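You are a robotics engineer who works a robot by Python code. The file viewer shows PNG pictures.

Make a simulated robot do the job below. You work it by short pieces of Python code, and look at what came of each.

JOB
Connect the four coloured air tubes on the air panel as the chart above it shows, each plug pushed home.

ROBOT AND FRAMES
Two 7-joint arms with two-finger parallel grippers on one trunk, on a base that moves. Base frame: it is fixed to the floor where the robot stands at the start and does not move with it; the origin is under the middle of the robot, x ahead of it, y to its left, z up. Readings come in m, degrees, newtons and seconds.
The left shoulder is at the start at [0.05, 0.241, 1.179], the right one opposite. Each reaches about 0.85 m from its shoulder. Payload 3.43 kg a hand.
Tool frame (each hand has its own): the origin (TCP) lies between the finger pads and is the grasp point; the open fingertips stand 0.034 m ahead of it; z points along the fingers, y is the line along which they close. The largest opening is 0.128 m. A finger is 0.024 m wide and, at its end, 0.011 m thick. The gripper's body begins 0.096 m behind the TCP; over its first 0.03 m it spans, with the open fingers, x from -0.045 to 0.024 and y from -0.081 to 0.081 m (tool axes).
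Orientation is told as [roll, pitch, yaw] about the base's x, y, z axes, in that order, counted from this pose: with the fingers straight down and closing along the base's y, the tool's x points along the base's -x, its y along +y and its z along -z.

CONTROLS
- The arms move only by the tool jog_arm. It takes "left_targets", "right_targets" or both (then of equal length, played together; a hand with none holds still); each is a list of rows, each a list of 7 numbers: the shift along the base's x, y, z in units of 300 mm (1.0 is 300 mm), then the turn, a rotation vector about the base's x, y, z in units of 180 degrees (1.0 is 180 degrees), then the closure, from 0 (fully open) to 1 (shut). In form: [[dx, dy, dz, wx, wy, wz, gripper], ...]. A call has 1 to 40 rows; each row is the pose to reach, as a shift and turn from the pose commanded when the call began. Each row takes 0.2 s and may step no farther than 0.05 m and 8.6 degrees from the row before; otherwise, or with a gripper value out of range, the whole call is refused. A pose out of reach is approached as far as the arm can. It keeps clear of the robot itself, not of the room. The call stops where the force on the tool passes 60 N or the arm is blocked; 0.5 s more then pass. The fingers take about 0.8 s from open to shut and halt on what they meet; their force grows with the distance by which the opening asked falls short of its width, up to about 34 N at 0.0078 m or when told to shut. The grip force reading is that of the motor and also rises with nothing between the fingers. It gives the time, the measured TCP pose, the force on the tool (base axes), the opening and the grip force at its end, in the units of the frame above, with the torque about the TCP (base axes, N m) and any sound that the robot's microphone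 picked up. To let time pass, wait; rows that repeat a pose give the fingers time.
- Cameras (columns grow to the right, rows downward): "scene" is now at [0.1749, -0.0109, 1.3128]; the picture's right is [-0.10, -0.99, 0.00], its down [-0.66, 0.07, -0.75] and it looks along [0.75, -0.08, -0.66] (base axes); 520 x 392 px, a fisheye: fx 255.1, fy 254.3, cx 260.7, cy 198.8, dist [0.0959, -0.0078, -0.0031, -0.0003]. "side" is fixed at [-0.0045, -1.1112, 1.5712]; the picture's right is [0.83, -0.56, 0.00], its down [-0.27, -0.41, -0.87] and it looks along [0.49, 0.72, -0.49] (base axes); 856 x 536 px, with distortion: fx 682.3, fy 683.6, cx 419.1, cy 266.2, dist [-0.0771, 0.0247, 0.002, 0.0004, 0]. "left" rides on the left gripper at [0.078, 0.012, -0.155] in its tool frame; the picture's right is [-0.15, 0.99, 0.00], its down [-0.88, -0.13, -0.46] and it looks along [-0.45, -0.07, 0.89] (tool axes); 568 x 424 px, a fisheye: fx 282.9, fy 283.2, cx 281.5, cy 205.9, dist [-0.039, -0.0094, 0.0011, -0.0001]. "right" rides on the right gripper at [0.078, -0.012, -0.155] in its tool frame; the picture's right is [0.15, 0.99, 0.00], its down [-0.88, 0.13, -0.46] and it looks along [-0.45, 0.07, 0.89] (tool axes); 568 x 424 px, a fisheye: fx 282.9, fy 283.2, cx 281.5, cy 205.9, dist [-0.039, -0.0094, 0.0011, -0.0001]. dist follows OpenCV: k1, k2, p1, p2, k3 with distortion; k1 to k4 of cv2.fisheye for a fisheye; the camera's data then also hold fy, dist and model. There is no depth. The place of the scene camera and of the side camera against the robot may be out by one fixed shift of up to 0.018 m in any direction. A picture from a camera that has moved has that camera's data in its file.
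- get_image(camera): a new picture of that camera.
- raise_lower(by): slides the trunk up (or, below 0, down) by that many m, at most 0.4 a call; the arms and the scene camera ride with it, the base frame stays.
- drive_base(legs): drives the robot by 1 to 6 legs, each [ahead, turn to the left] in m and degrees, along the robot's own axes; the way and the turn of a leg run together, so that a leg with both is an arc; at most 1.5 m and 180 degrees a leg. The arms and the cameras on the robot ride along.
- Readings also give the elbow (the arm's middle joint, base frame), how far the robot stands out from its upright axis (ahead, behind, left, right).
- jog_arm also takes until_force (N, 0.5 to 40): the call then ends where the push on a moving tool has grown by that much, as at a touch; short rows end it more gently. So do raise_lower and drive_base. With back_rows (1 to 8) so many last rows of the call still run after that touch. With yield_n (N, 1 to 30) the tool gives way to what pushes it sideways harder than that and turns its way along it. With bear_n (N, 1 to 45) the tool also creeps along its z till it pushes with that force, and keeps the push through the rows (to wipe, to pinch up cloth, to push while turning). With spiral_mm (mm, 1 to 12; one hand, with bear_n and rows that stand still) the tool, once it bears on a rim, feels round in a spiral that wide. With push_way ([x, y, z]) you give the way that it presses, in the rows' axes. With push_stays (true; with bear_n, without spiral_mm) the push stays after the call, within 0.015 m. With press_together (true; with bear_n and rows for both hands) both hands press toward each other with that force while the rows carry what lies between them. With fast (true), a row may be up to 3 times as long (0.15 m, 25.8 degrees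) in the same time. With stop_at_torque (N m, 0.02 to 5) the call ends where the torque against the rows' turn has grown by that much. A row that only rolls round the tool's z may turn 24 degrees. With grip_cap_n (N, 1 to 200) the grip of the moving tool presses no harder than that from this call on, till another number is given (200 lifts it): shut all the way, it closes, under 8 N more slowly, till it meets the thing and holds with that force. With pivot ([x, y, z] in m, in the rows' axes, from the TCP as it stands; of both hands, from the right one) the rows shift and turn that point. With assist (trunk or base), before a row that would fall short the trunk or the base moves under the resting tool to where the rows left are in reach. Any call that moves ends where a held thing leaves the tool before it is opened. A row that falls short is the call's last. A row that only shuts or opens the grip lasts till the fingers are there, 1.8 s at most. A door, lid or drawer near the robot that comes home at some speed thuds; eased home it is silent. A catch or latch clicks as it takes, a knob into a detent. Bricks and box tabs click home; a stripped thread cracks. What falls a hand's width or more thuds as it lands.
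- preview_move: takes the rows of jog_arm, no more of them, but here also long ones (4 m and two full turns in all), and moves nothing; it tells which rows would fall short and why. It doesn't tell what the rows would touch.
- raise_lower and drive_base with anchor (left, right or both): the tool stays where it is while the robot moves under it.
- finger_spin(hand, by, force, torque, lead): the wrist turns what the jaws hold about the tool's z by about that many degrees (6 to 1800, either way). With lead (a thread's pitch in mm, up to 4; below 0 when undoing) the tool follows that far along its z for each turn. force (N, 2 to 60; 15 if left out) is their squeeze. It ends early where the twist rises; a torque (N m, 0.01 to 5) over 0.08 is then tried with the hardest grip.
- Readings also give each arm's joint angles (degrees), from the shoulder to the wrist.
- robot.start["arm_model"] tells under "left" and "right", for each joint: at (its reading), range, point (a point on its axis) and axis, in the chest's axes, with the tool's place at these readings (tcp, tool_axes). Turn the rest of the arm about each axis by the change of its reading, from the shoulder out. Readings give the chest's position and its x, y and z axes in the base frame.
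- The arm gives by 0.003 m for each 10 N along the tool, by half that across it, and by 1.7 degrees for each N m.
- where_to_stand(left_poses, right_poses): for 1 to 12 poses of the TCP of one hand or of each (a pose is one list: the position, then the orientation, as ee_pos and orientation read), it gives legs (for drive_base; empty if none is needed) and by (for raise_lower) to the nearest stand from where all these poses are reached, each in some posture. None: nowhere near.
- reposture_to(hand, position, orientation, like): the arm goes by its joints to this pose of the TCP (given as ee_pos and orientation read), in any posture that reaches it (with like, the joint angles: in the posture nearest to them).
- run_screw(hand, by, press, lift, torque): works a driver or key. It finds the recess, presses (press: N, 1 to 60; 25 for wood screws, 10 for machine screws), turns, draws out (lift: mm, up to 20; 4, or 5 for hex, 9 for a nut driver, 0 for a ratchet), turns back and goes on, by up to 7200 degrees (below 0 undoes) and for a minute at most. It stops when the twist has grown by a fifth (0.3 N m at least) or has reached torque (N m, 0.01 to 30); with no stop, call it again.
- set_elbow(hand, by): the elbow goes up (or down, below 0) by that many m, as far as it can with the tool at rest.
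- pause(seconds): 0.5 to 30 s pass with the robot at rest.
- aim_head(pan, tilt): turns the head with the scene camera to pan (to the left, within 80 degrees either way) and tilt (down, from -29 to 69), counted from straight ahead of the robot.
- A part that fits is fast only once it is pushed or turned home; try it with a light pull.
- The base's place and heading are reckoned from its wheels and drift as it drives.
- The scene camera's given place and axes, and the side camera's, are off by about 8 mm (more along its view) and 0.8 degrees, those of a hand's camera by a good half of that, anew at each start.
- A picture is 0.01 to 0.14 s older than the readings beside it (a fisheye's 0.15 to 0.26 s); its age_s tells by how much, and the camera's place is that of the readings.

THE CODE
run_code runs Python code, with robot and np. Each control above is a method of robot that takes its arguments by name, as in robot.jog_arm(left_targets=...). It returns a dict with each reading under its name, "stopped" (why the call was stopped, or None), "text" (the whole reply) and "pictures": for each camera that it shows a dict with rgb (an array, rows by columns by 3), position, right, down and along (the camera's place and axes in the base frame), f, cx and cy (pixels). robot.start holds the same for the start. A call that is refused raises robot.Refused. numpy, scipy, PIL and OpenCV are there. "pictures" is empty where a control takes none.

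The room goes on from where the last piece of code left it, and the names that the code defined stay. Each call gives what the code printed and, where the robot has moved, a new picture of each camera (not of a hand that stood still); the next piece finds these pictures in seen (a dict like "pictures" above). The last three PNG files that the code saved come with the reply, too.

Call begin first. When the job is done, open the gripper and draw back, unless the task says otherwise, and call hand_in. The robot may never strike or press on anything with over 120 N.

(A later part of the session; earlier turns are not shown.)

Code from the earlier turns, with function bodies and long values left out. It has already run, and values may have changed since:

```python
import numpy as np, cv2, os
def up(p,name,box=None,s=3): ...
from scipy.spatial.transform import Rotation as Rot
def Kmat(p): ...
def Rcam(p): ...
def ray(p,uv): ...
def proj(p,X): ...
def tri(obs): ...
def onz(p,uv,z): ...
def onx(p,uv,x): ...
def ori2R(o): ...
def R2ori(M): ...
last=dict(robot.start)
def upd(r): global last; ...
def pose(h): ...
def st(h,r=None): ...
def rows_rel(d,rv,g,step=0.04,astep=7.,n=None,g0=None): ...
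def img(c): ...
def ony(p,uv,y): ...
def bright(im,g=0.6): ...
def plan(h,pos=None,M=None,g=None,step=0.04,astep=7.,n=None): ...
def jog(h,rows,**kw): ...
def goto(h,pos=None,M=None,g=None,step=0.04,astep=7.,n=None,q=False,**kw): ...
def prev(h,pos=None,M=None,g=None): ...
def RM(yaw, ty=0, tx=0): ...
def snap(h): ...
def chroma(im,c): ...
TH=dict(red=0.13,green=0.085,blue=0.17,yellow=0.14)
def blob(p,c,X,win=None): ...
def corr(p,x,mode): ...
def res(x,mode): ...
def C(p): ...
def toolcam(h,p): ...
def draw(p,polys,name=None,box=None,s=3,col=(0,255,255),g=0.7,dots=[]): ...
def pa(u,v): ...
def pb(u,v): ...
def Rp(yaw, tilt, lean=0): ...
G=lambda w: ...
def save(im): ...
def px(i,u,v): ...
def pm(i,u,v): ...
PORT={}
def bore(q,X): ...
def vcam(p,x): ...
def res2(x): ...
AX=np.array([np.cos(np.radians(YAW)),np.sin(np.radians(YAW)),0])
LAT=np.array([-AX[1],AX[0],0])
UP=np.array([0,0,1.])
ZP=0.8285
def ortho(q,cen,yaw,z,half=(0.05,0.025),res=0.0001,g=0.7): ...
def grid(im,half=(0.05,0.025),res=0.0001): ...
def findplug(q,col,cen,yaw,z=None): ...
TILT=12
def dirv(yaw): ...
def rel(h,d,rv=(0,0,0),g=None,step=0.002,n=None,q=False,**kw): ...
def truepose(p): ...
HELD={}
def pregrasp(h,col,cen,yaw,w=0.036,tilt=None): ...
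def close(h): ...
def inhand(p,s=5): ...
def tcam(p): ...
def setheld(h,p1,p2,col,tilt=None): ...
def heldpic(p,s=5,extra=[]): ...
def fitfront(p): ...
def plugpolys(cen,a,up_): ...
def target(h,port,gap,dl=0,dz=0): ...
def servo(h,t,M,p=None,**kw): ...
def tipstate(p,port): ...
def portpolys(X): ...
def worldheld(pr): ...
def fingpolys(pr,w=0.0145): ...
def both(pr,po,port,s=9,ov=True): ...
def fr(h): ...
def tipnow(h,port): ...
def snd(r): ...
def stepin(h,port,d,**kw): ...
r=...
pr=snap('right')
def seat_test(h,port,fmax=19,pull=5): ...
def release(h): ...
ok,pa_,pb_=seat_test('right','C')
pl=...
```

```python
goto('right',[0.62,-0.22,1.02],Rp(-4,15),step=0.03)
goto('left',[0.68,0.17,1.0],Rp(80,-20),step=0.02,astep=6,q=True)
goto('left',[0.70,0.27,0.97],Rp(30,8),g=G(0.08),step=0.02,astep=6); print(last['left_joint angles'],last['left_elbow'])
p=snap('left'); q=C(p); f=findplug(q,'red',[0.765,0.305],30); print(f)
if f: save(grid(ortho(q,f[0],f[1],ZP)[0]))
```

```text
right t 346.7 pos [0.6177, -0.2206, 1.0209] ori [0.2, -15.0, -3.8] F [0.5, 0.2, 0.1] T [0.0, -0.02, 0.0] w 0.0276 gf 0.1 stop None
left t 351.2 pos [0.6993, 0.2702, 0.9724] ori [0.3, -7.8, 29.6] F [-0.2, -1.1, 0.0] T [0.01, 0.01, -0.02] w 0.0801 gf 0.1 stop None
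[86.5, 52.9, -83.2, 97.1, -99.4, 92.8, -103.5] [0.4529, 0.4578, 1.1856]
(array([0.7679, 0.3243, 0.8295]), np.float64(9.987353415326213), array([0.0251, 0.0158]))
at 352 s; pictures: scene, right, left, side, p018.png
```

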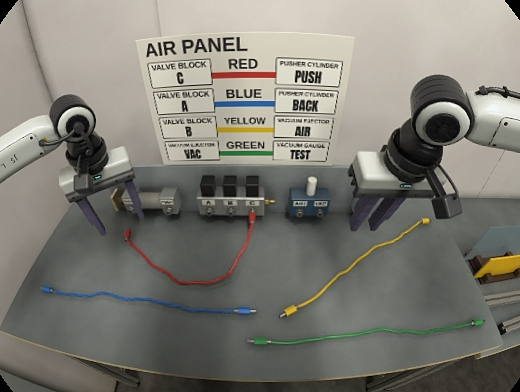

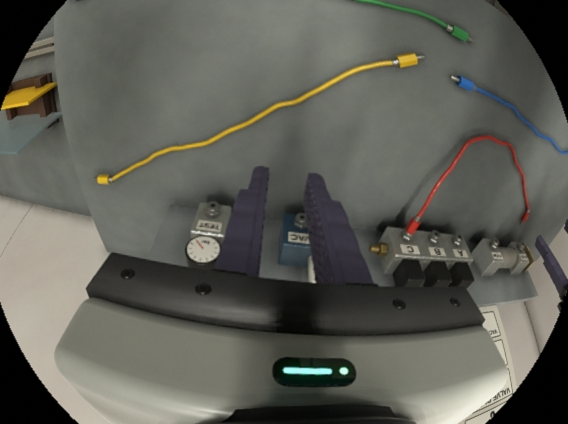

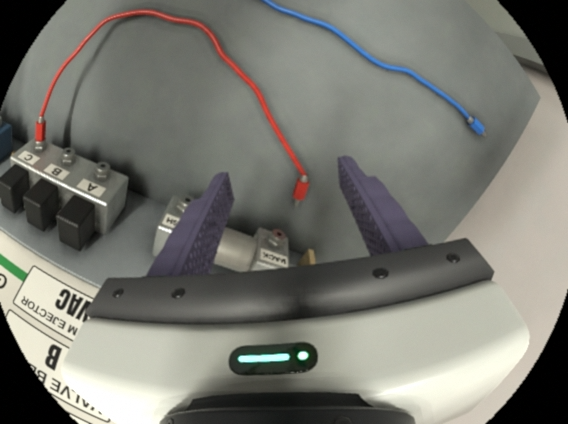

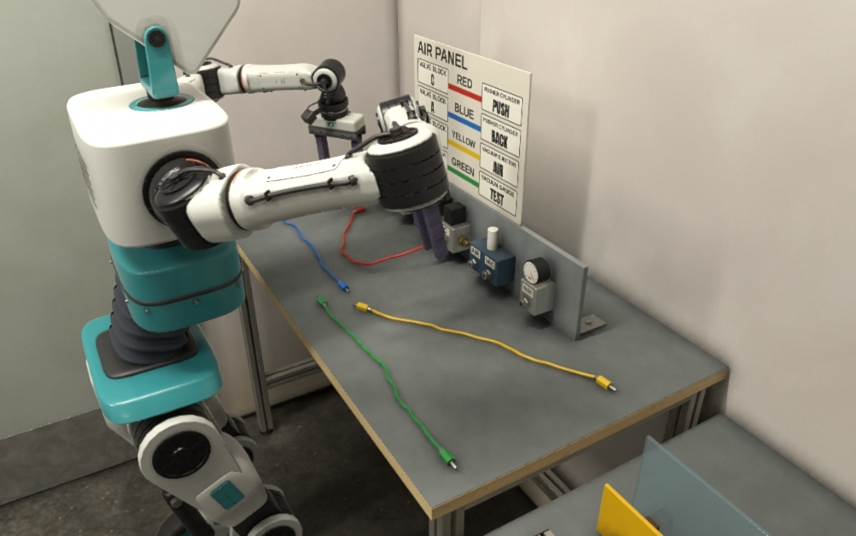

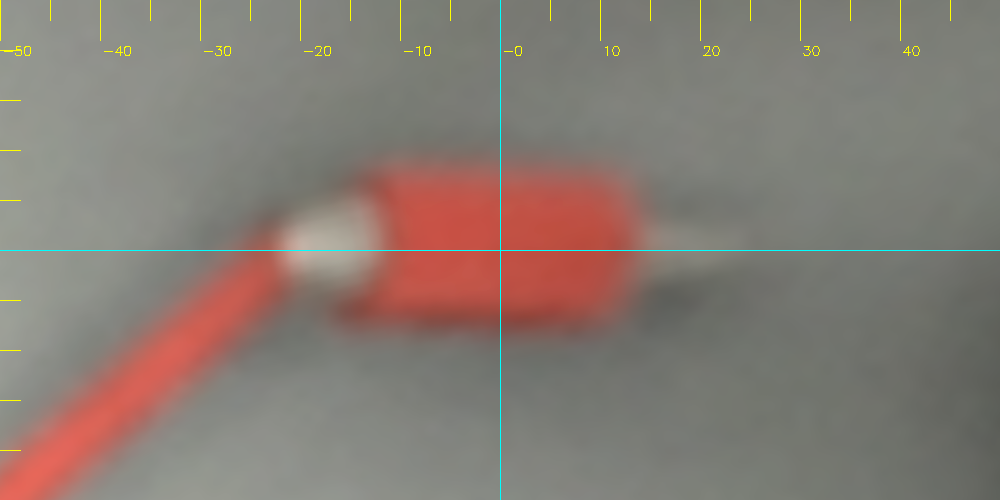

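```python
def findplug2(q,col,cen,yaw):
    f=findplug(q,col,cen,yaw)
    if f is None: return None
    a=dirv(f[1]); tn=((f[0]-q['position'])@a)/(q['position'][2]-f[0][2])
    return f[0]-0.0063*tn*a,f[1],f[2]
def pregrasp(h,col,cen,yaw,w=0.036,tilt=None,back=0.0035):
    tilt=TILT if tilt is None else tilt
    M=Rp(yaw,tilt); off=back+0.0283*np.tan(np.radians(tilt))
    t=np.array(cen,float)-off*dirv(yaw); t[2]=0.885
    goto(h,t,M,g=G(w),step=0.012,astep=4)
    p=snap(h); q=C(p); f=findplug2(q,col,cen,yaw); print('plug',f)
    cen2,yaw2=f[0],f[1]
    assert np.linalg.norm((cen2-cen)[:2])<0.008 and abs(yaw2-yaw)<12 and f[2][0]>0.019
    M=Rp(yaw2,tilt); t=cen2-off*dirv(yaw2); t[2]=0.864
    tp,tR=truepose(p)
    r=rel(h,t-tp,Rot.from_matrix(M@tR.T).as_rotvec(),step=0.004,until_force=4)
    assert not r['stopped']
    r=rel(h,[0,0,-0.014],step=0.0007,until_force=2.5)
    p=snap(h); print('touch z',truepose(p)[0],last[h+'_ft_force'])
    return p,cen2,yaw2
def setheld(h,p2,col,tilt=None):
    tilt=np.radians(TILT if tilt is None else tilt)
    a=np.array([-np.cos(tilt),0,np.sin(tilt)]); u=np.array([-np.sin(tilt),0,-np.cos(tilt)])
    hgt=-(0.034*np.cos(tilt)+0.012*np.sin(tilt))+0.0087-0.0004
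    c=np.array([0,0,-hgt/np.cos(tilt)])+0.002*a; c[1]=YOFF[h]
    HELD[h]=dict(c=c,a=a,u=u,col=col); fitfront(p2); 
    fc=HELD[h]['c']+0.012*a; print('held centre',HELD[h]['c']*1000,'face ahead of finger edge mm',(-0.012-fc[0])*1000)
YOFF={'right':0.00065,'left':0.0}
f=findplug2(q,'red',f[0],f[1]); print(f)
p1,cen,yw=pregrasp('left','red',f[0],f[1])
p2=close('left'); setheld('left',p2,'red')
save(np.hstack([inhand(p1),inhand(p2),heldpic(p2)]))
```

```text
(array([0.7643, 0.3237, 0.8295]), np.float64(9.7937503421906), array([0.0251, 0.0158]))
left t 354.2 pos [0.7533, 0.3244, 0.8841] ori [0.2, -12.3, 9.8] F [-0.7, -0.7, -0.5] T [0.02, -0.02, -0.01] w 0.0366 gf 0.1 stop None
plug (array([0.7645, 0.3242, 0.8295]), np.float64(5.827641482094655), array([0.0253, 0.0152]))
left t 356.3 pos [0.7551, 0.3218, 0.8634] ori [-0.3, -12.1, 5.7] F [-0.4, -0.5, -0.1] T [0.01, 0.0, 0.02] w 0.0366 gf 0.1 stop None
left t 359.6 pos [0.7564, 0.3221, 0.8557] ori [-0.3, -12.1, 5.7] F [0.2, 0.7, 0.6] T [0.01, -0.03, -0.03] w 0.0366 gf 0.1 stop stopped in row 14 (left hand): the force on the tool changed by as much as was asked; the commanded pose now lies on the row's line, as far along as the tool got
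touch z [0.7568 0.3229 0.8558] [0.0, 0.1, -0.6]
left t 363.2 pos [0.7564, 0.3223, 0.856] ori [-0.3, -12.3, 5.7] F [-1.0, 0.0, 0.4] T [0.01, 0.0, -0.01] w 0.0144 gf 29.7 stop None
front shift mm [-0.2 -0.5  0.2]
held centre [-1.7933  0.     28.4464] face ahead of finger edge mm 1.531041810150978
at 364 s; pictures: scene, left, side, p019.png
```

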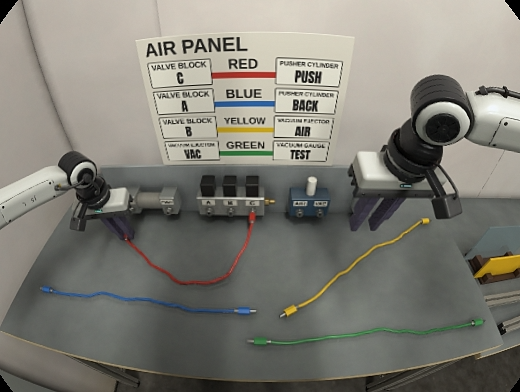

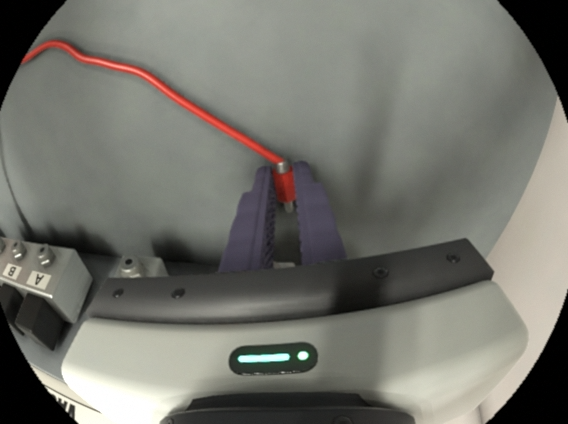

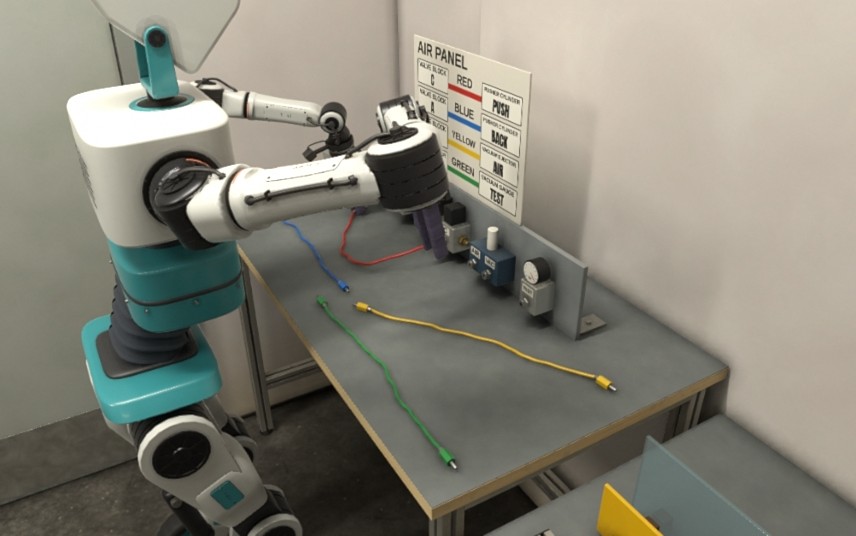

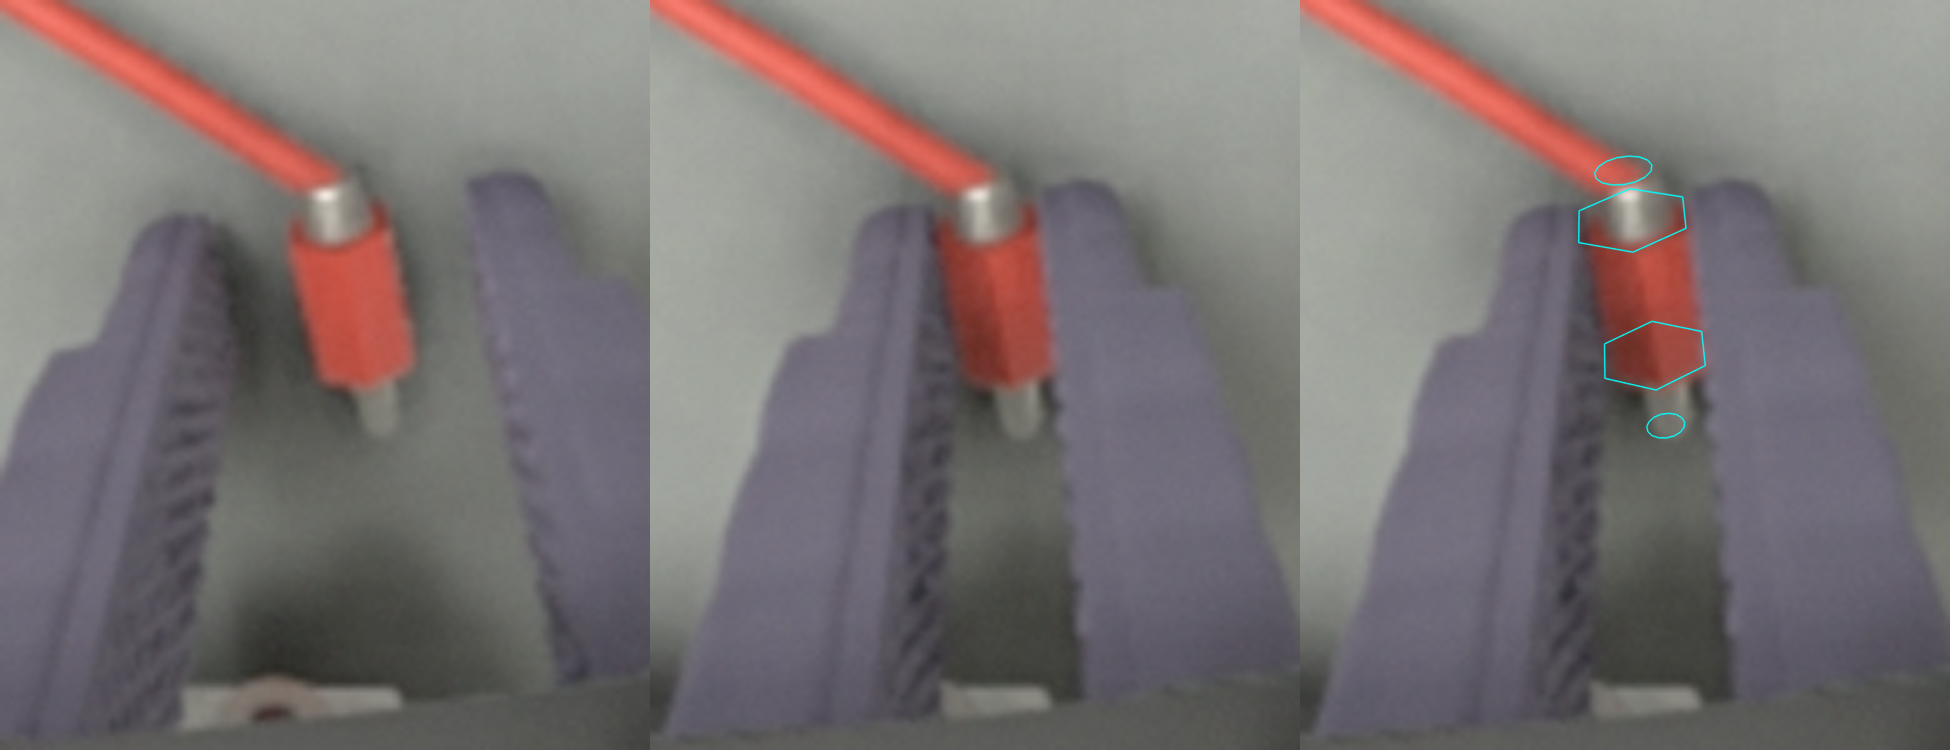

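```python
YOFF['left']=0.0004; HELD['left']['c'][1]=0.0004
DZ=0.0007
def tipvis(p,port):
    # tip relative to the port (mm), with the hand's pose corrected by the bore seen in its camera
    d=tipstate(p,port); q=C(p); b=bore(q,PORT[port])
    if b is None or b[1]<22: print('  bore not found',d); return d
    r_=ray(q,b[0]); v=PORT[port]-q['position']; e=v-r_*(v@r_)
    e=np.array([e@AX,e@LAT,e[2]])*1000
    print('  by pose',d.round(1),'camera correction',e.round(1),'contrast',round(b[1])); 
    return d+e if np.linalg.norm(e)<3 else d
def align(h,port):
    t,M=target(h,port,0.016,dz=DZ); servo(h,t,M,q=True)
    p=snap(h); d=tipvis(p,port)/1000; tp,tR=truepose(p)
    rel(h,(-0.009-d[0])*AX-d[1]*LAT+(DZ-d[2])*UP,Rot.from_matrix(M@tR.T).as_rotvec()*0.7,step=0.002,q=True)
    p=snap(h); d=tipvis(p,port)/1000
    rel(h,(-0.0045-d[0])*AX-0.8*d[1]*LAT+0.7*(DZ-d[2])*UP,step=0.002,q=True)
    p2=snap(h); print('  final by pose',tipstate(p2,port).round(1),last[h+'_orientation'])
    return p,p2
def portpic(ps,port,s=7):
    ims=[]
    for p in ps:
        q=C(p); uv=proj(q,PORT[port]-0.015*AX); box=[int(np.floor(b)) for b in(uv[0]-35,uv[1]-40,uv[0]+35,uv[1]+40)]
        ims+=[draw(q,plugpolys(*worldheld(p))+portpolys(PORT[port]),None,box,s),draw(q,[],None,box,s)]
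    return np.hstack(ims)
t,M=target('left','PUSH',0.03,dz=DZ); print(t)
rel('left',[-0.012,-0.004,0.012],step=0.005)
goto('left',[0.735,0.29,0.908],M,step=0.01,astep=3)
goto('left',t,M,step=0.01); print(last['left_joint angles'],last['left_elbow'])
ps=align('left','PUSH'); save(portpic(ps,'PUSH'))
```

```text
[0.7323 0.2043 0.9037]
left t 364.8 pos [0.7465, 0.3168, 0.868] ori [-0.1, -11.8, 5.8] F [-0.4, 0.5, -0.3] T [-0.03, 0.0, 0.04] w 0.0144 gf 29.8 stop None
left t 366.2 pos [0.7334, 0.2905, 0.9093] ori [-0.1, -12.0, -4.4] F [0.7, 0.7, 0.2] T [0.02, 0.02, -0.04] w 0.0144 gf 30.3 stop None
left t 368.4 pos [0.7329, 0.2033, 0.9034] ori [0.0, -11.9, -4.3] F [-0.2, -0.2, 0.4] T [0.01, 0.01, 0.01] w 0.0144 gf 30.0 stop None
[79.1, 44.9, -85.5, 93.0, -106.7, 79.1, -132.1] [0.4809, 0.4239, 1.1503]
  by pose [-16.    0.8   0. ] camera correction [-1.  -0.6 -0.9] contrast 53
  by pose [-9.8  0.7  2. ] camera correction [-0.8 -1.  -0.6] contrast 51
  final by pose [-4.3  1.5  1.9] [0.0, -11.8, -4.1]
at 374 s; pictures: scene, left, side, p020.png
```

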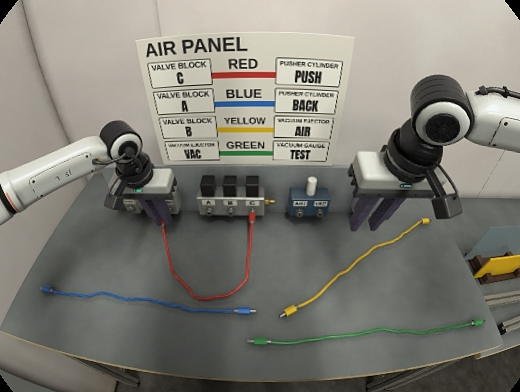

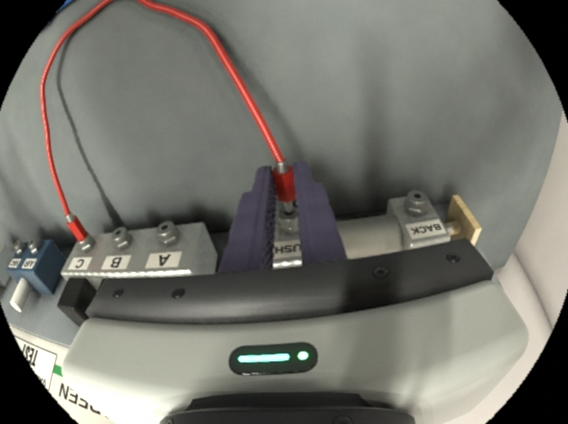

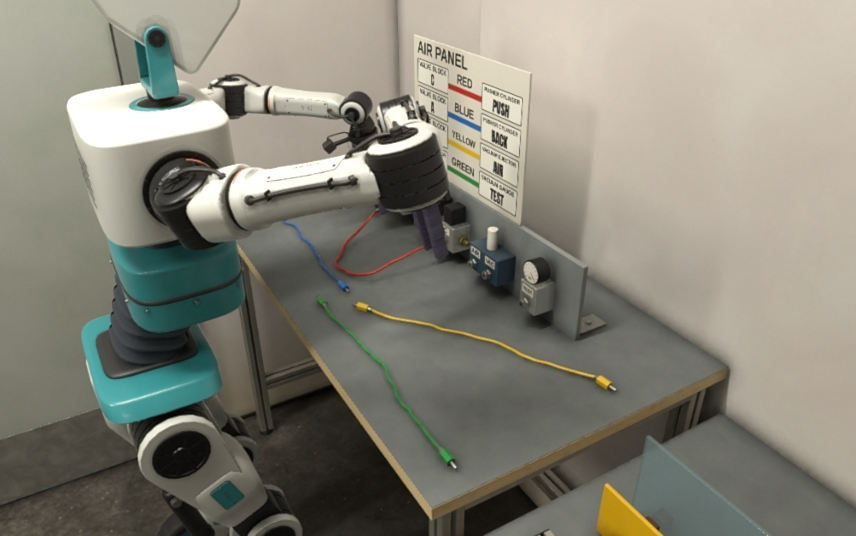

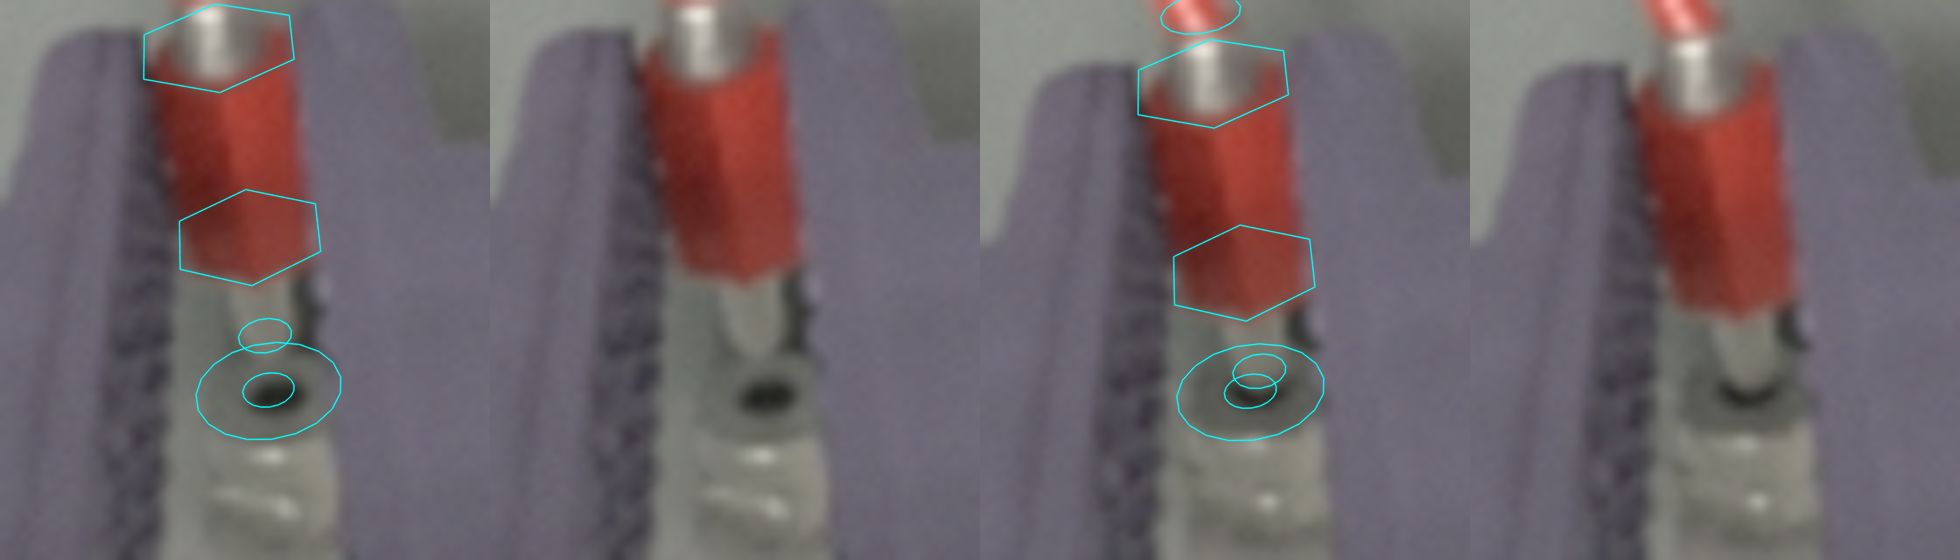

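```python
def insert(h,port,d0=np.zeros(3)):
    heard=[]
    r=stepin(h,port,0.003*AX+d0)
    for i in range(20):
        f=fr(h); fl=f[1]-0.15*f[0]*(1 if h=='right' else -1)*0
        cl=np.clip(f[1]/7000,-0.0006,0.0006) if abs(f[1])>1 else 0
        cz=np.clip(f[2]/6000,-0.0006,0.0006) if abs(f[2])>1 else 0
        r=stepin(h,port,0.002*AX+cl*LAT+cz*UP); heard+=snd(r)
        f=fr(h); dep=tipnow(h,port)[0]
        if heard: return 'snap'
        if -f[0]>8 and dep<3: return 'rim'
        if np.linalg.norm(f)>28: return 'stall'
    return 'none'
res_=insert('left','PUSH',-0.0005*UP); print(res_)
p=snap('left'); save(portpic([p],'PUSH'))
```

```text
[-0.6  0.4  2.3] F [-0.5 -0.7 -0.9] T [0.03, -0.01, 0.01] w 0.0144 [] None
[ 2.1  0.1 -0.3] F [-0.6 -2.4 -1.6] T [-0.05, 0.03, -0.07] w 0.0144 [] None
[1.8 0.6 0.3] F [-2.5 -1.7 -0.9] T [-0.1, 0.11, -0.08] w 0.0144 [] None
[3.5 0.  0.8] F [-5.3 -0.5  0.7] T [-0.04, 0.15, 0.0] w 0.0144 [] None
[ 6.6 -0.6  1. ] F [-2.8 -1.5 -0.2] T [-0.05, 0.11, -0.03] w 0.0144 [] None
[ 7.9 -0.7  0.3] F [-6.1 -1.6  1. ] T [0.01, 0.12, -0.02] w 0.0144 [] None
[8.1 0.1 0.9] F [-8.7 -0.6  2.4] T [0.0, 0.17, 0.02] w 0.0144 [] None
[8.9 0.5 1.4] F [-12.1  -0.9   3.2] T [0.0, 0.24, 0.0] w 0.0144 [] None
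[11.8  0.7  0.8] F [-9.4 -1.1  0.3] T [-0.05, 0.22, 0.01] w 0.0144 [] None
[13.3 -0.1  0.2] F [-11.6  -1.6   0.9] T [-0.03, 0.28, -0.04] w 0.0144 ['heard: snap'] None
snap
at 385 s; pictures: scene, left, side, p021.png
```

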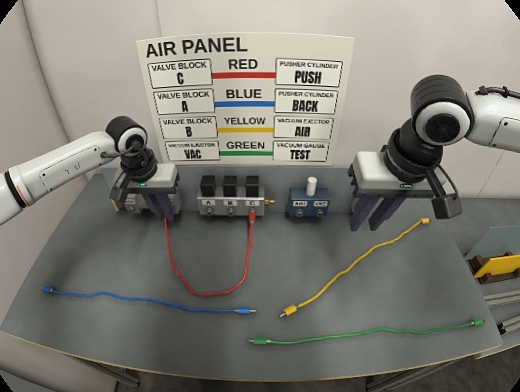

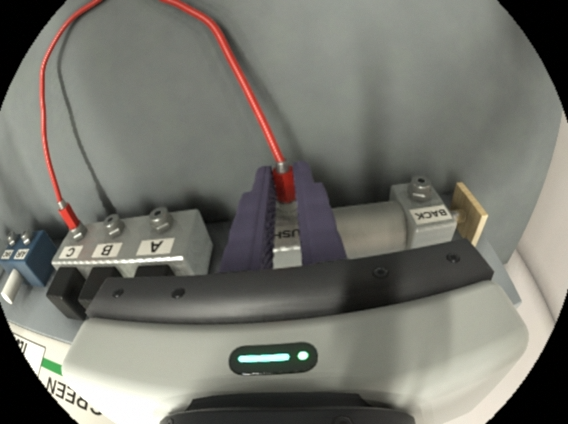

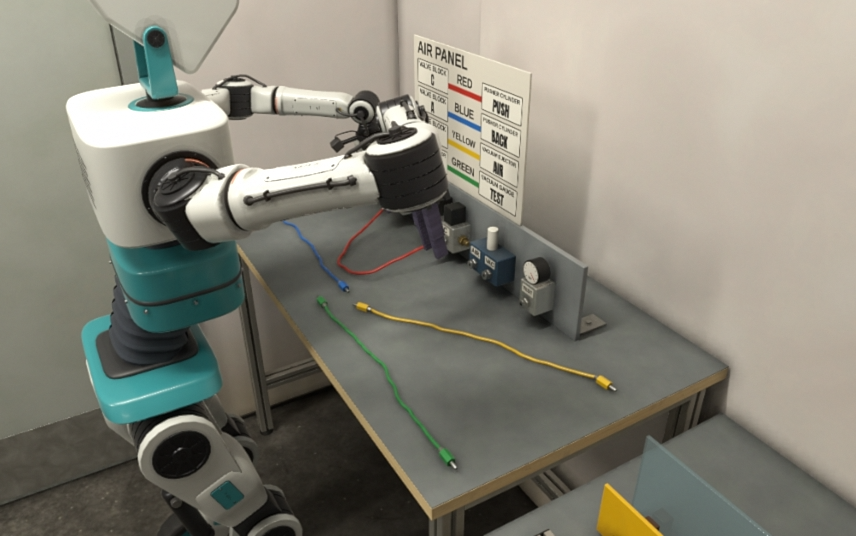

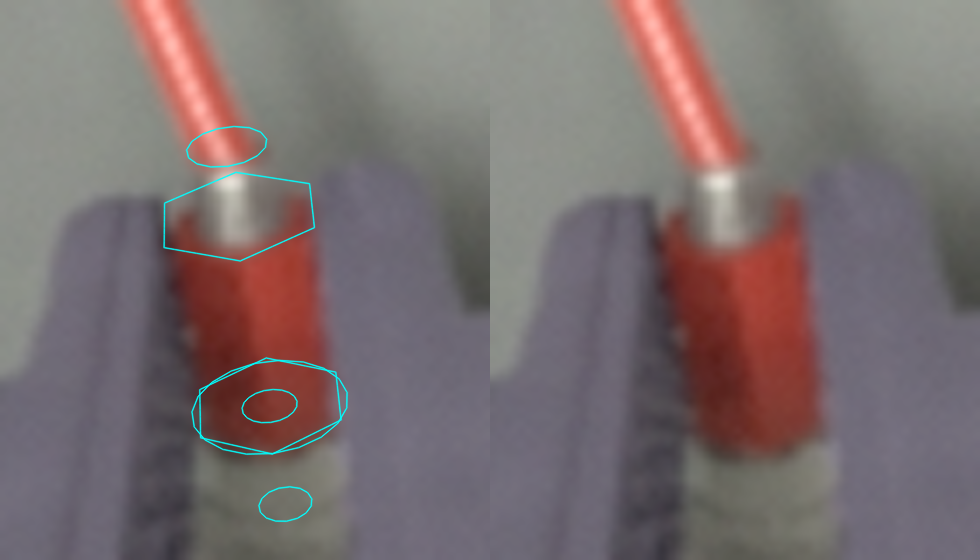

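```python
ok,pa_,pb_=seat_test('left','PUSH'); print(ok)
if ok:
    pc_=release('left'); save(portpic([pb_,pc_],'PUSH'))
    goto('left',[0.64,0.12,1.0],Rp(-30,12),step=0.03); print(last['left_joint angles'])
    prev('left',[0.55,0.015,0.86],Rp(-95,12)); prev('right',[0.55,0.015,0.86],Rp(-95,12))
```

```text
[13.4 -0.1  0.2] F [-14.2  -0.1   3. ] T [-0.01, 0.32, -0.06] w 0.0144 [] None
[13.4 -0.2  0.2] F [-15.6  -0.2   2. ] T [0.02, 0.37, -0.03] w 0.0144 [] None
[13.4 -0.1  0.1] F [-23.6   2.3   2.6] T [0.02, 0.45, -0.02] w 0.0144 [] None
[13.3 -0.1  0.2] F [-14.1   0.6   1.1] T [0.07, 0.35, -0.06] w 0.0144 [] None
[13.4 -0.1  0.4] F [-4.5 -0.8 -2.9] T [-0.02, 0.2, -0.05] w 0.0144 [] None
[13.3 -0.1  0.3] F [ 0.3 -1.4 -2.4] T [0.0, 0.15, -0.04] w 0.0144 [] None
[13.3 -0.1  0.3] F [ 2.5 -0.8 -1.9] T [-0.01, 0.04, -0.05] w 0.0144 [] None
[13.3 -0.2  0.3] F [ 6.5  1.4 -3.4] T [0.03, -0.04, 0.0] w 0.0144 [] None
[13.2 -0.3  0.2] F [ 2.6  2.2 -2.1] T [0.06, 0.01, 0.02] w 0.0144 [] None
[13.2 -0.1  0.3] F [ 0.8  2.3 -2.3] T [0.09, 0.04, 0.05] w 0.0144 [] None
[13.2 -0.2  0.3] F [-2.   1.9 -1.8] T [0.05, 0.12, 0.03] w 0.0144 [] None
True
left t 402.6 pos [0.7492, 0.2032, 0.9729] ori [-0.1, -11.9, -4.1] F [0.2, 1.0, 0.4] T [0.02, -0.01, 0.03] w 0.0276 gf 0.0 stop None
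left t 404.1 pos [0.6412, 0.1211, 1.0031] ori [0.6, -12.1, -30.2] F [-0.6, 0.3, 0.4] T [-0.04, 0.01, 0.03] w 0.0276 gf 0.1 stop None
[87.7, 43.5, -80.5, 112.8, -97.0, 89.3, -138.2]
left hand would fall short: row 9, 10 (row 9: joint 7 at its end (1 is at the shoulder); short by 0.02 m and 7.0 degrees; another posture of the arm reaches the last pose; with assist the robot looks for a place from which the rows are in reach)
right hand would fall short: row 14 (row 14: the arm would meet the other arm; short by 0.017 m and 5.0 degrees; the last pose is in reach with the trunk moved by -0.1 m; with assist the robot looks for a place from which the rows are in reach)
at 404 s; pictures: scene, left, side, p022.png
```

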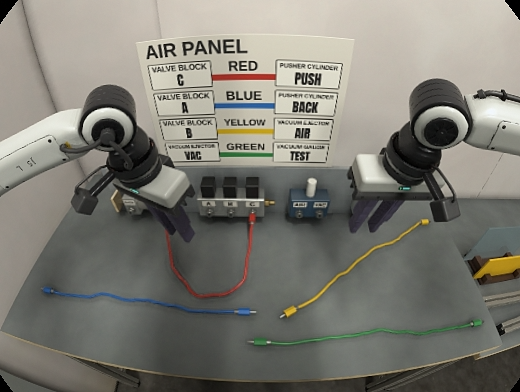

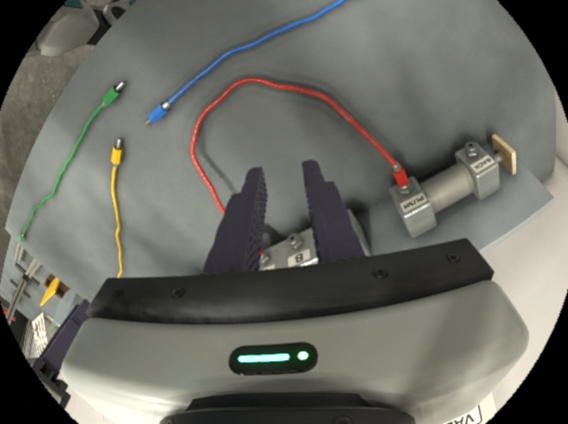

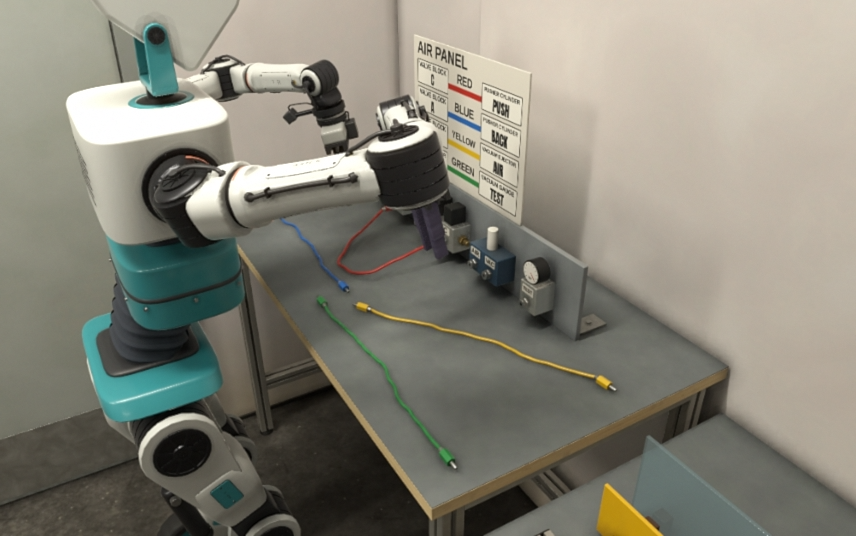

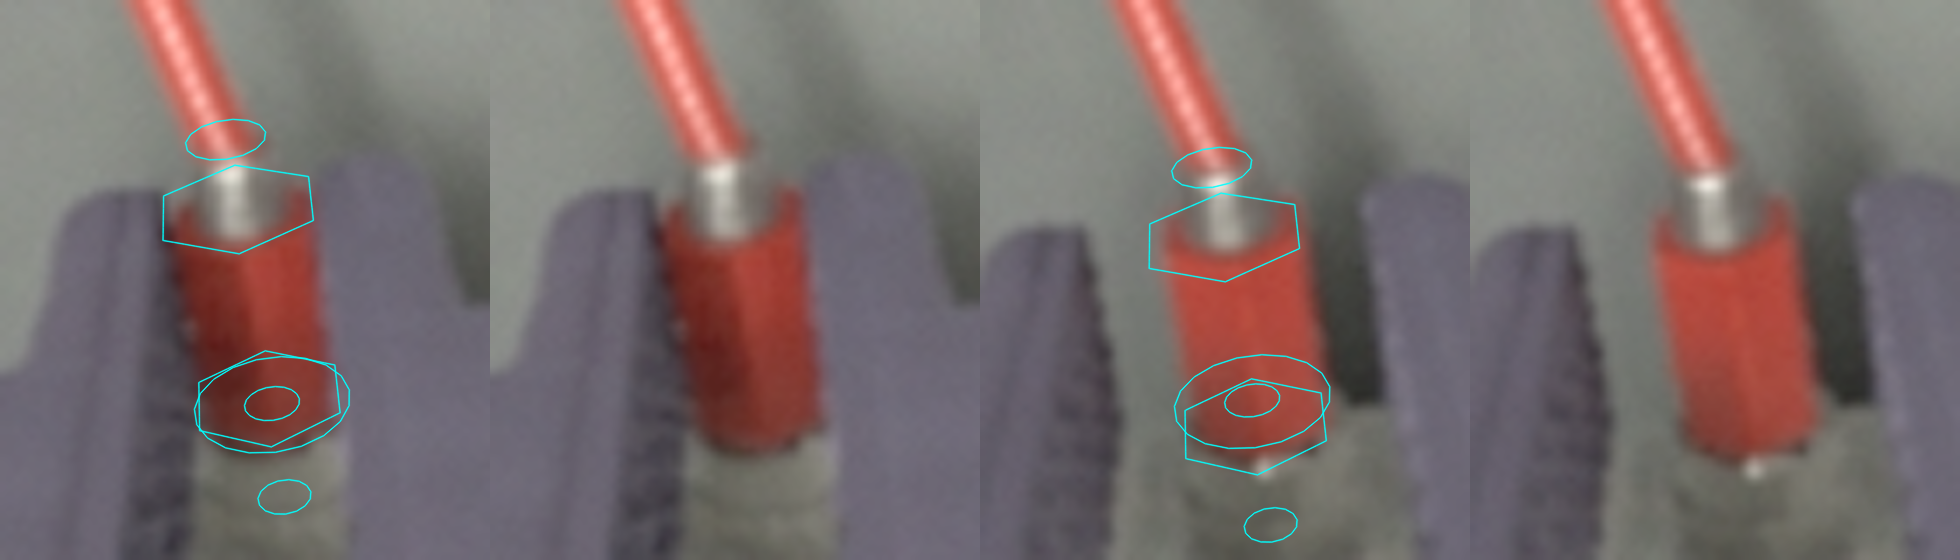

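```python
goto('left',[0.70,0.33,1.02],Rp(10,12),step=0.03); print(last['left_elbow'])
prev('right',[0.55,0.015,0.86],Rp(-95,12))
goto('right',[0.55,0.01,0.94],Rp(-95,8),g=G(0.045),step=0.03,astep=6); print(last['right_joint angles'])
p=snap('right'); q=C(p); f=findplug2(q,'blue',[0.55,0.005],-95); print(f)
if f: save(grid(ortho(q,f[0],f[1],ZP)[0]))
```

```text
left t 406.2 pos [0.698, 0.328, 1.0177] ori [-0.3, -12.2, 10.1] F [-0.6, -0.4, 1.0] T [0.03, 0.01, 0.05] w 0.0276 gf 0.2 stop None
[0.4104, 0.4931, 1.1939]
every row is in reach
right t 409.9 pos [0.5495, 0.0103, 0.9403] ori [-0.2, -8.1, -95.1] F [-0.7, 0.8, 0.5] T [0.02, -0.03, 0.02] w 0.0454 gf 0.1 stop None
[120.8, -9.5, -125.8, 93.0, 125.1, -61.5, 172.4]
(array([0.5487, 0.0088, 0.8295]), np.float64(-93.96089665365142), array([0.0226, 0.0134]))
at 410 s; pictures: scene, right, left, side, p023.png
```

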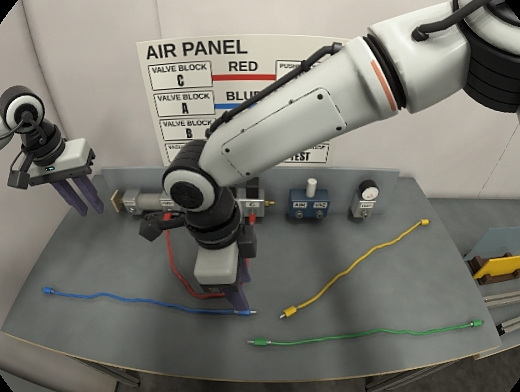

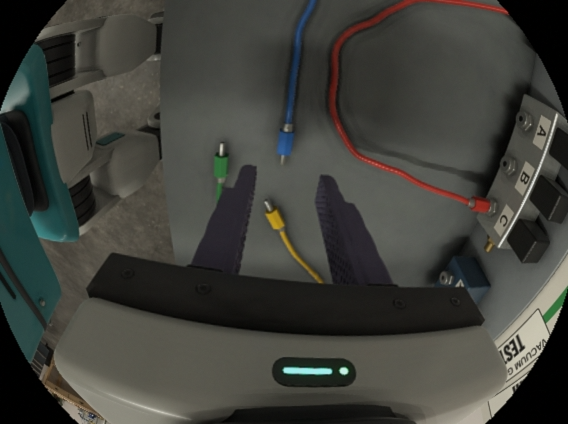

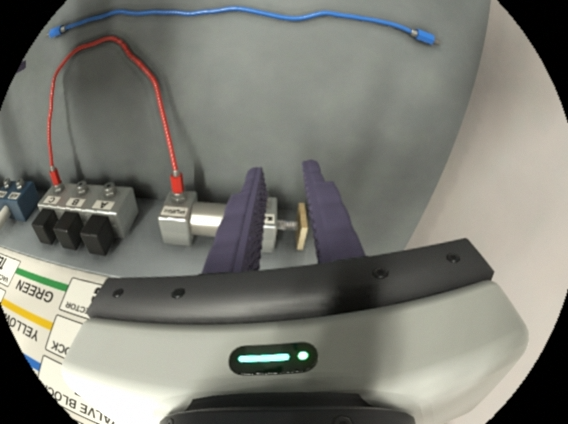

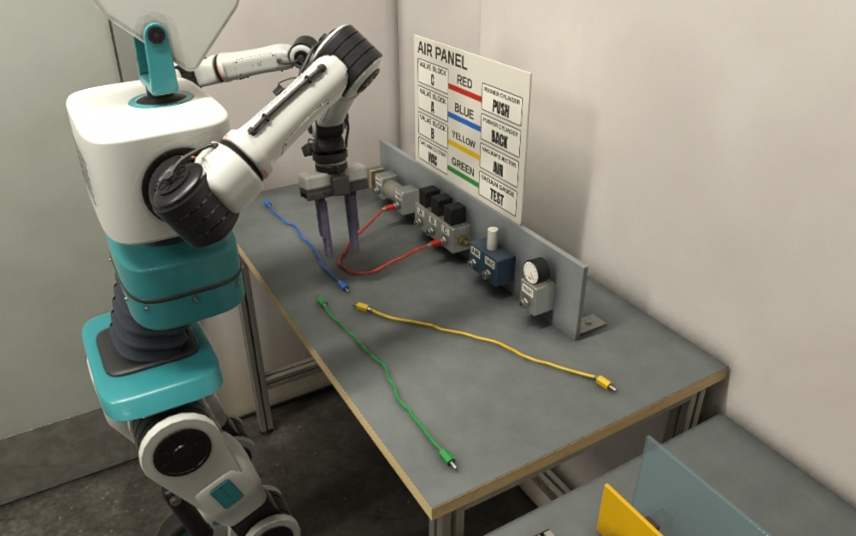

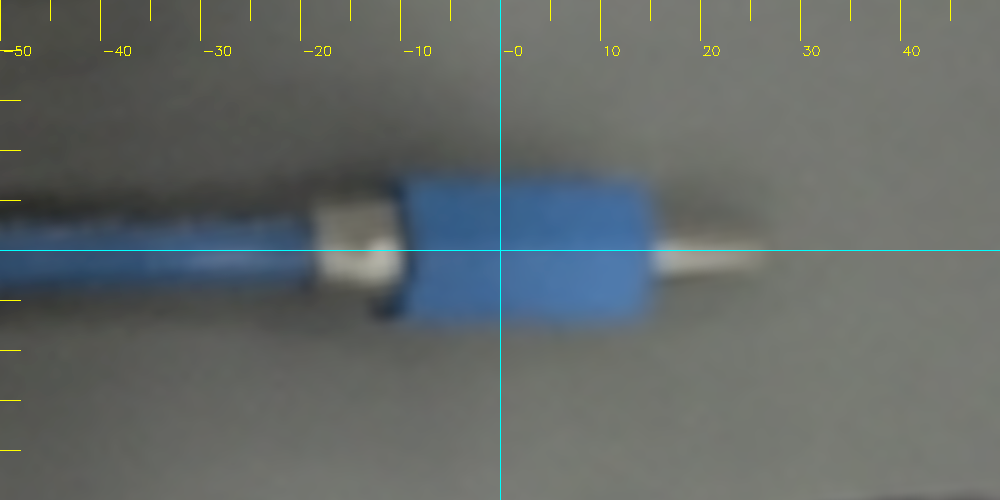

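```python
TH['blue']=0.14
def pregrasp(h,col,cen,yaw,w=0.034,tilt=None,back=0.004,yo=0):
    tilt=TILT if tilt is None else tilt
    M=Rp(yaw+yo,tilt); off=back+0.0283*np.tan(np.radians(tilt))
    t=np.array(cen,float)-off*dirv(yaw); t[2]=0.885
    goto(h,t,M,g=G(w),step=0.012,astep=4); print(last[h+'_joint angles'])
    p=snap(h); q=C(p); f=findplug2(q,col,cen,yaw); print('plug',f)
    cen2,yaw2=f[0],f[1]
    assert np.linalg.norm((cen2-cen)[:2])<0.008 and abs(yaw2-yaw)<12 and f[2][0]>0.019
    M=Rp(yaw2+yo,tilt); t=cen2-off*dirv(yaw2+yo); t[2]=0.864
    tp,tR=truepose(p)
    r=rel(h,t-tp,Rot.from_matrix(M@tR.T).as_rotvec(),step=0.004,until_force=4)
    assert not r['stopped']
    r=rel(h,[0,0,-0.014],step=0.0007,until_force=2.5)
    p=snap(h); z=truepose(p)[0]; print('touch z',z,last[h+'_ft_force'])
    assert z[2]<0.8585
    return p,cen2,yaw2
p1,cen,yw=pregrasp('right','blue',f[0],f[1],yo=3)
p2=close('right'); setheld('right',p2,'blue')
save(np.hstack([inhand(p1),inhand(p2),heldpic(p2)]))
```

```text
right t 411.7 pos [0.5509, 0.0189, 0.8851] ori [-0.1, -12.0, -90.7] F [0.0, -0.8, -0.5] T [-0.01, 0.02, -0.01] w 0.0334 gf 0.1 stop None
[113.3, -16.2, -129.7, 87.1, 120.8, -61.2, 171.3]
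plug (array([0.5487, 0.009 , 0.8295]), np.float64(-93.96243075556603), array([0.0238, 0.0142]))
right t 413.3 pos [0.549, 0.0191, 0.8729] ori [-0.1, -11.9, -90.7] F [-0.4, 0.9, -0.4] T [-0.01, -0.05, 0.03] w 0.0334 gf 0.2 stop None
right t 414.5 pos [0.5483, 0.0184, 0.8717] ori [-0.1, -11.9, -90.7] F [-0.4, 0.4, 0.3] T [0.0, 0.0, 0.0] w 0.0334 gf 0.0 stop None
touch z [0.5488 0.0178 0.8718] [-0.6, 0.4, 0.2]
Traceback (most recent call last):
  File "code62", line 19, in <module>
    p1,cen,yw=pregrasp('right','blue',f[0],f[1],yo=3)
              ~~~~~~~~^^^^^^^^^^^^^^^^^^^^^^^^^^^^^^^
  File "code62", line 17, in pregrasp
    assert z[2]<0.8585
           ^^^^^^^^^^^
AssertionError
at 415 s; pictures: scene, right, side
```

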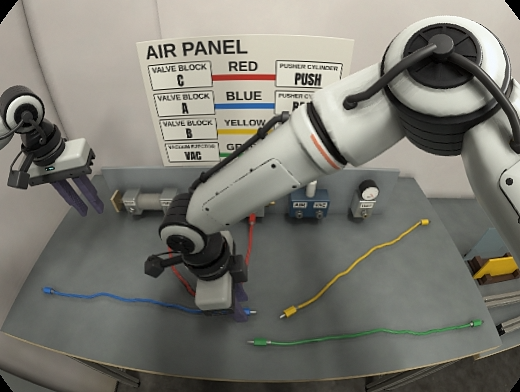

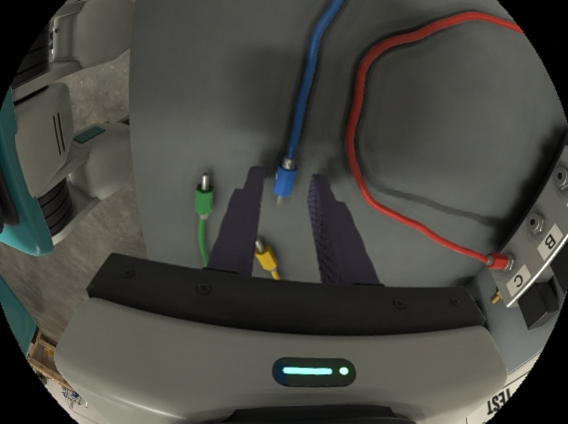

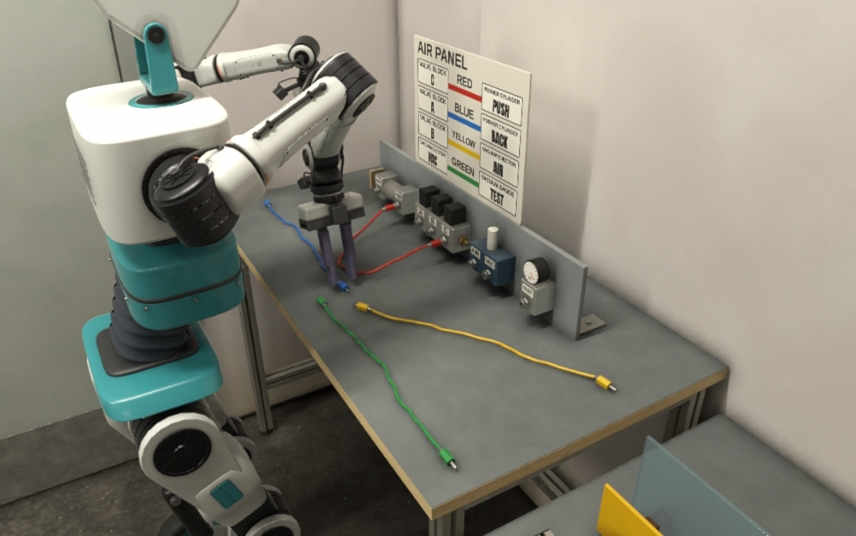

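```python
print(last['right_joint angles'])
rel('right',[0,0,0.085],step=0.02)
r=upd(robot.raise_lower(by=-0.06)); st('right'); st('left'); print(last['chest position'])
prev('right',[0.549,0.019,0.85],Rp(-91,12))
p1,cen,yw=pregrasp('right','blue',[0.5487,0.009,0.8295],-94,yo=3)
p2=close('right'); setheld('right',p2,'blue')
save(np.hstack([inhand(p1),inhand(p2),heldpic(p2)]))
```

```text
[111.8, -16.8, -130.8, 86.8, 119.8, -59.9, 171.9]
right t 416.5 pos [0.5495, 0.0178, 0.9571] ori [-0.1, -11.8, -90.8] F [-0.7, 0.8, 0.0] T [0.01, -0.06, 0.01] w 0.0334 gf 0.2 stop None
right t 417.8 pos [0.5479, 0.0178, 0.8959] ori [-0.1, -11.8, -90.8] F [0.4, -0.1, -0.4] T [0.0, -0.01, 0.0] w 0.0334 gf 0.2 stop None
left t 417.8 pos [0.6981, 0.328, 0.9575] ori [-0.4, -12.2, 10.1] F [0.2, 0.0, 0.1] T [0.0, -0.01, -0.03] w 0.0276 gf 0.1 stop None
[0.1745, -0.0033, 1.1378]
every row is in reach
right t 418.4 pos [0.5506, 0.0184, 0.8856] ori [0.3, -12.4, -91.3] F [0.1, -0.7, 0.2] T [0.03, 0.04, 0.0] w 0.0334 gf 0.0 stop None
[119.9, -13.1, -124.2, 88.8, 124.5, -67.2, 169.8]
plug (array([0.5482, 0.0092, 0.8295]), np.float64(-92.43985351923382), array([0.0241, 0.0143]))
right t 420.4 pos [0.5465, 0.0185, 0.8629] ori [0.2, -11.9, -89.7] F [-0.5, 0.8, -0.2] T [-0.02, -0.02, 0.02] w 0.0334 gf 0.2 stop None
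right t 423.8 pos [0.5466, 0.019, 0.8555] ori [0.1, -11.9, -89.7] F [-0.1, 0.1, -0.8] T [-0.01, 0.01, -0.03] w 0.0335 gf 0.2 stop stopped in row 14 (right hand): the force on the tool changed by as much as was asked; the commanded pose now lies on the row's line, as far along as the tool got
touch z [0.5467 0.0185 0.855 ] [-0.6, -0.3, 0.8]
right t 426.4 pos [0.5473, 0.0197, 0.8574] ori [0.2, -11.9, -89.7] F [-0.4, 0.5, -0.7] T [-0.02, -0.01, 0.01] w 0.0148 gf 30.2 stop None
front shift mm [1.4 0.8 1.2]
held centre [-3.0649  0.65   28.7167] face ahead of finger edge mm 2.8026336911049254
at 427 s; pictures: scene, right, left, side, p024.png
```

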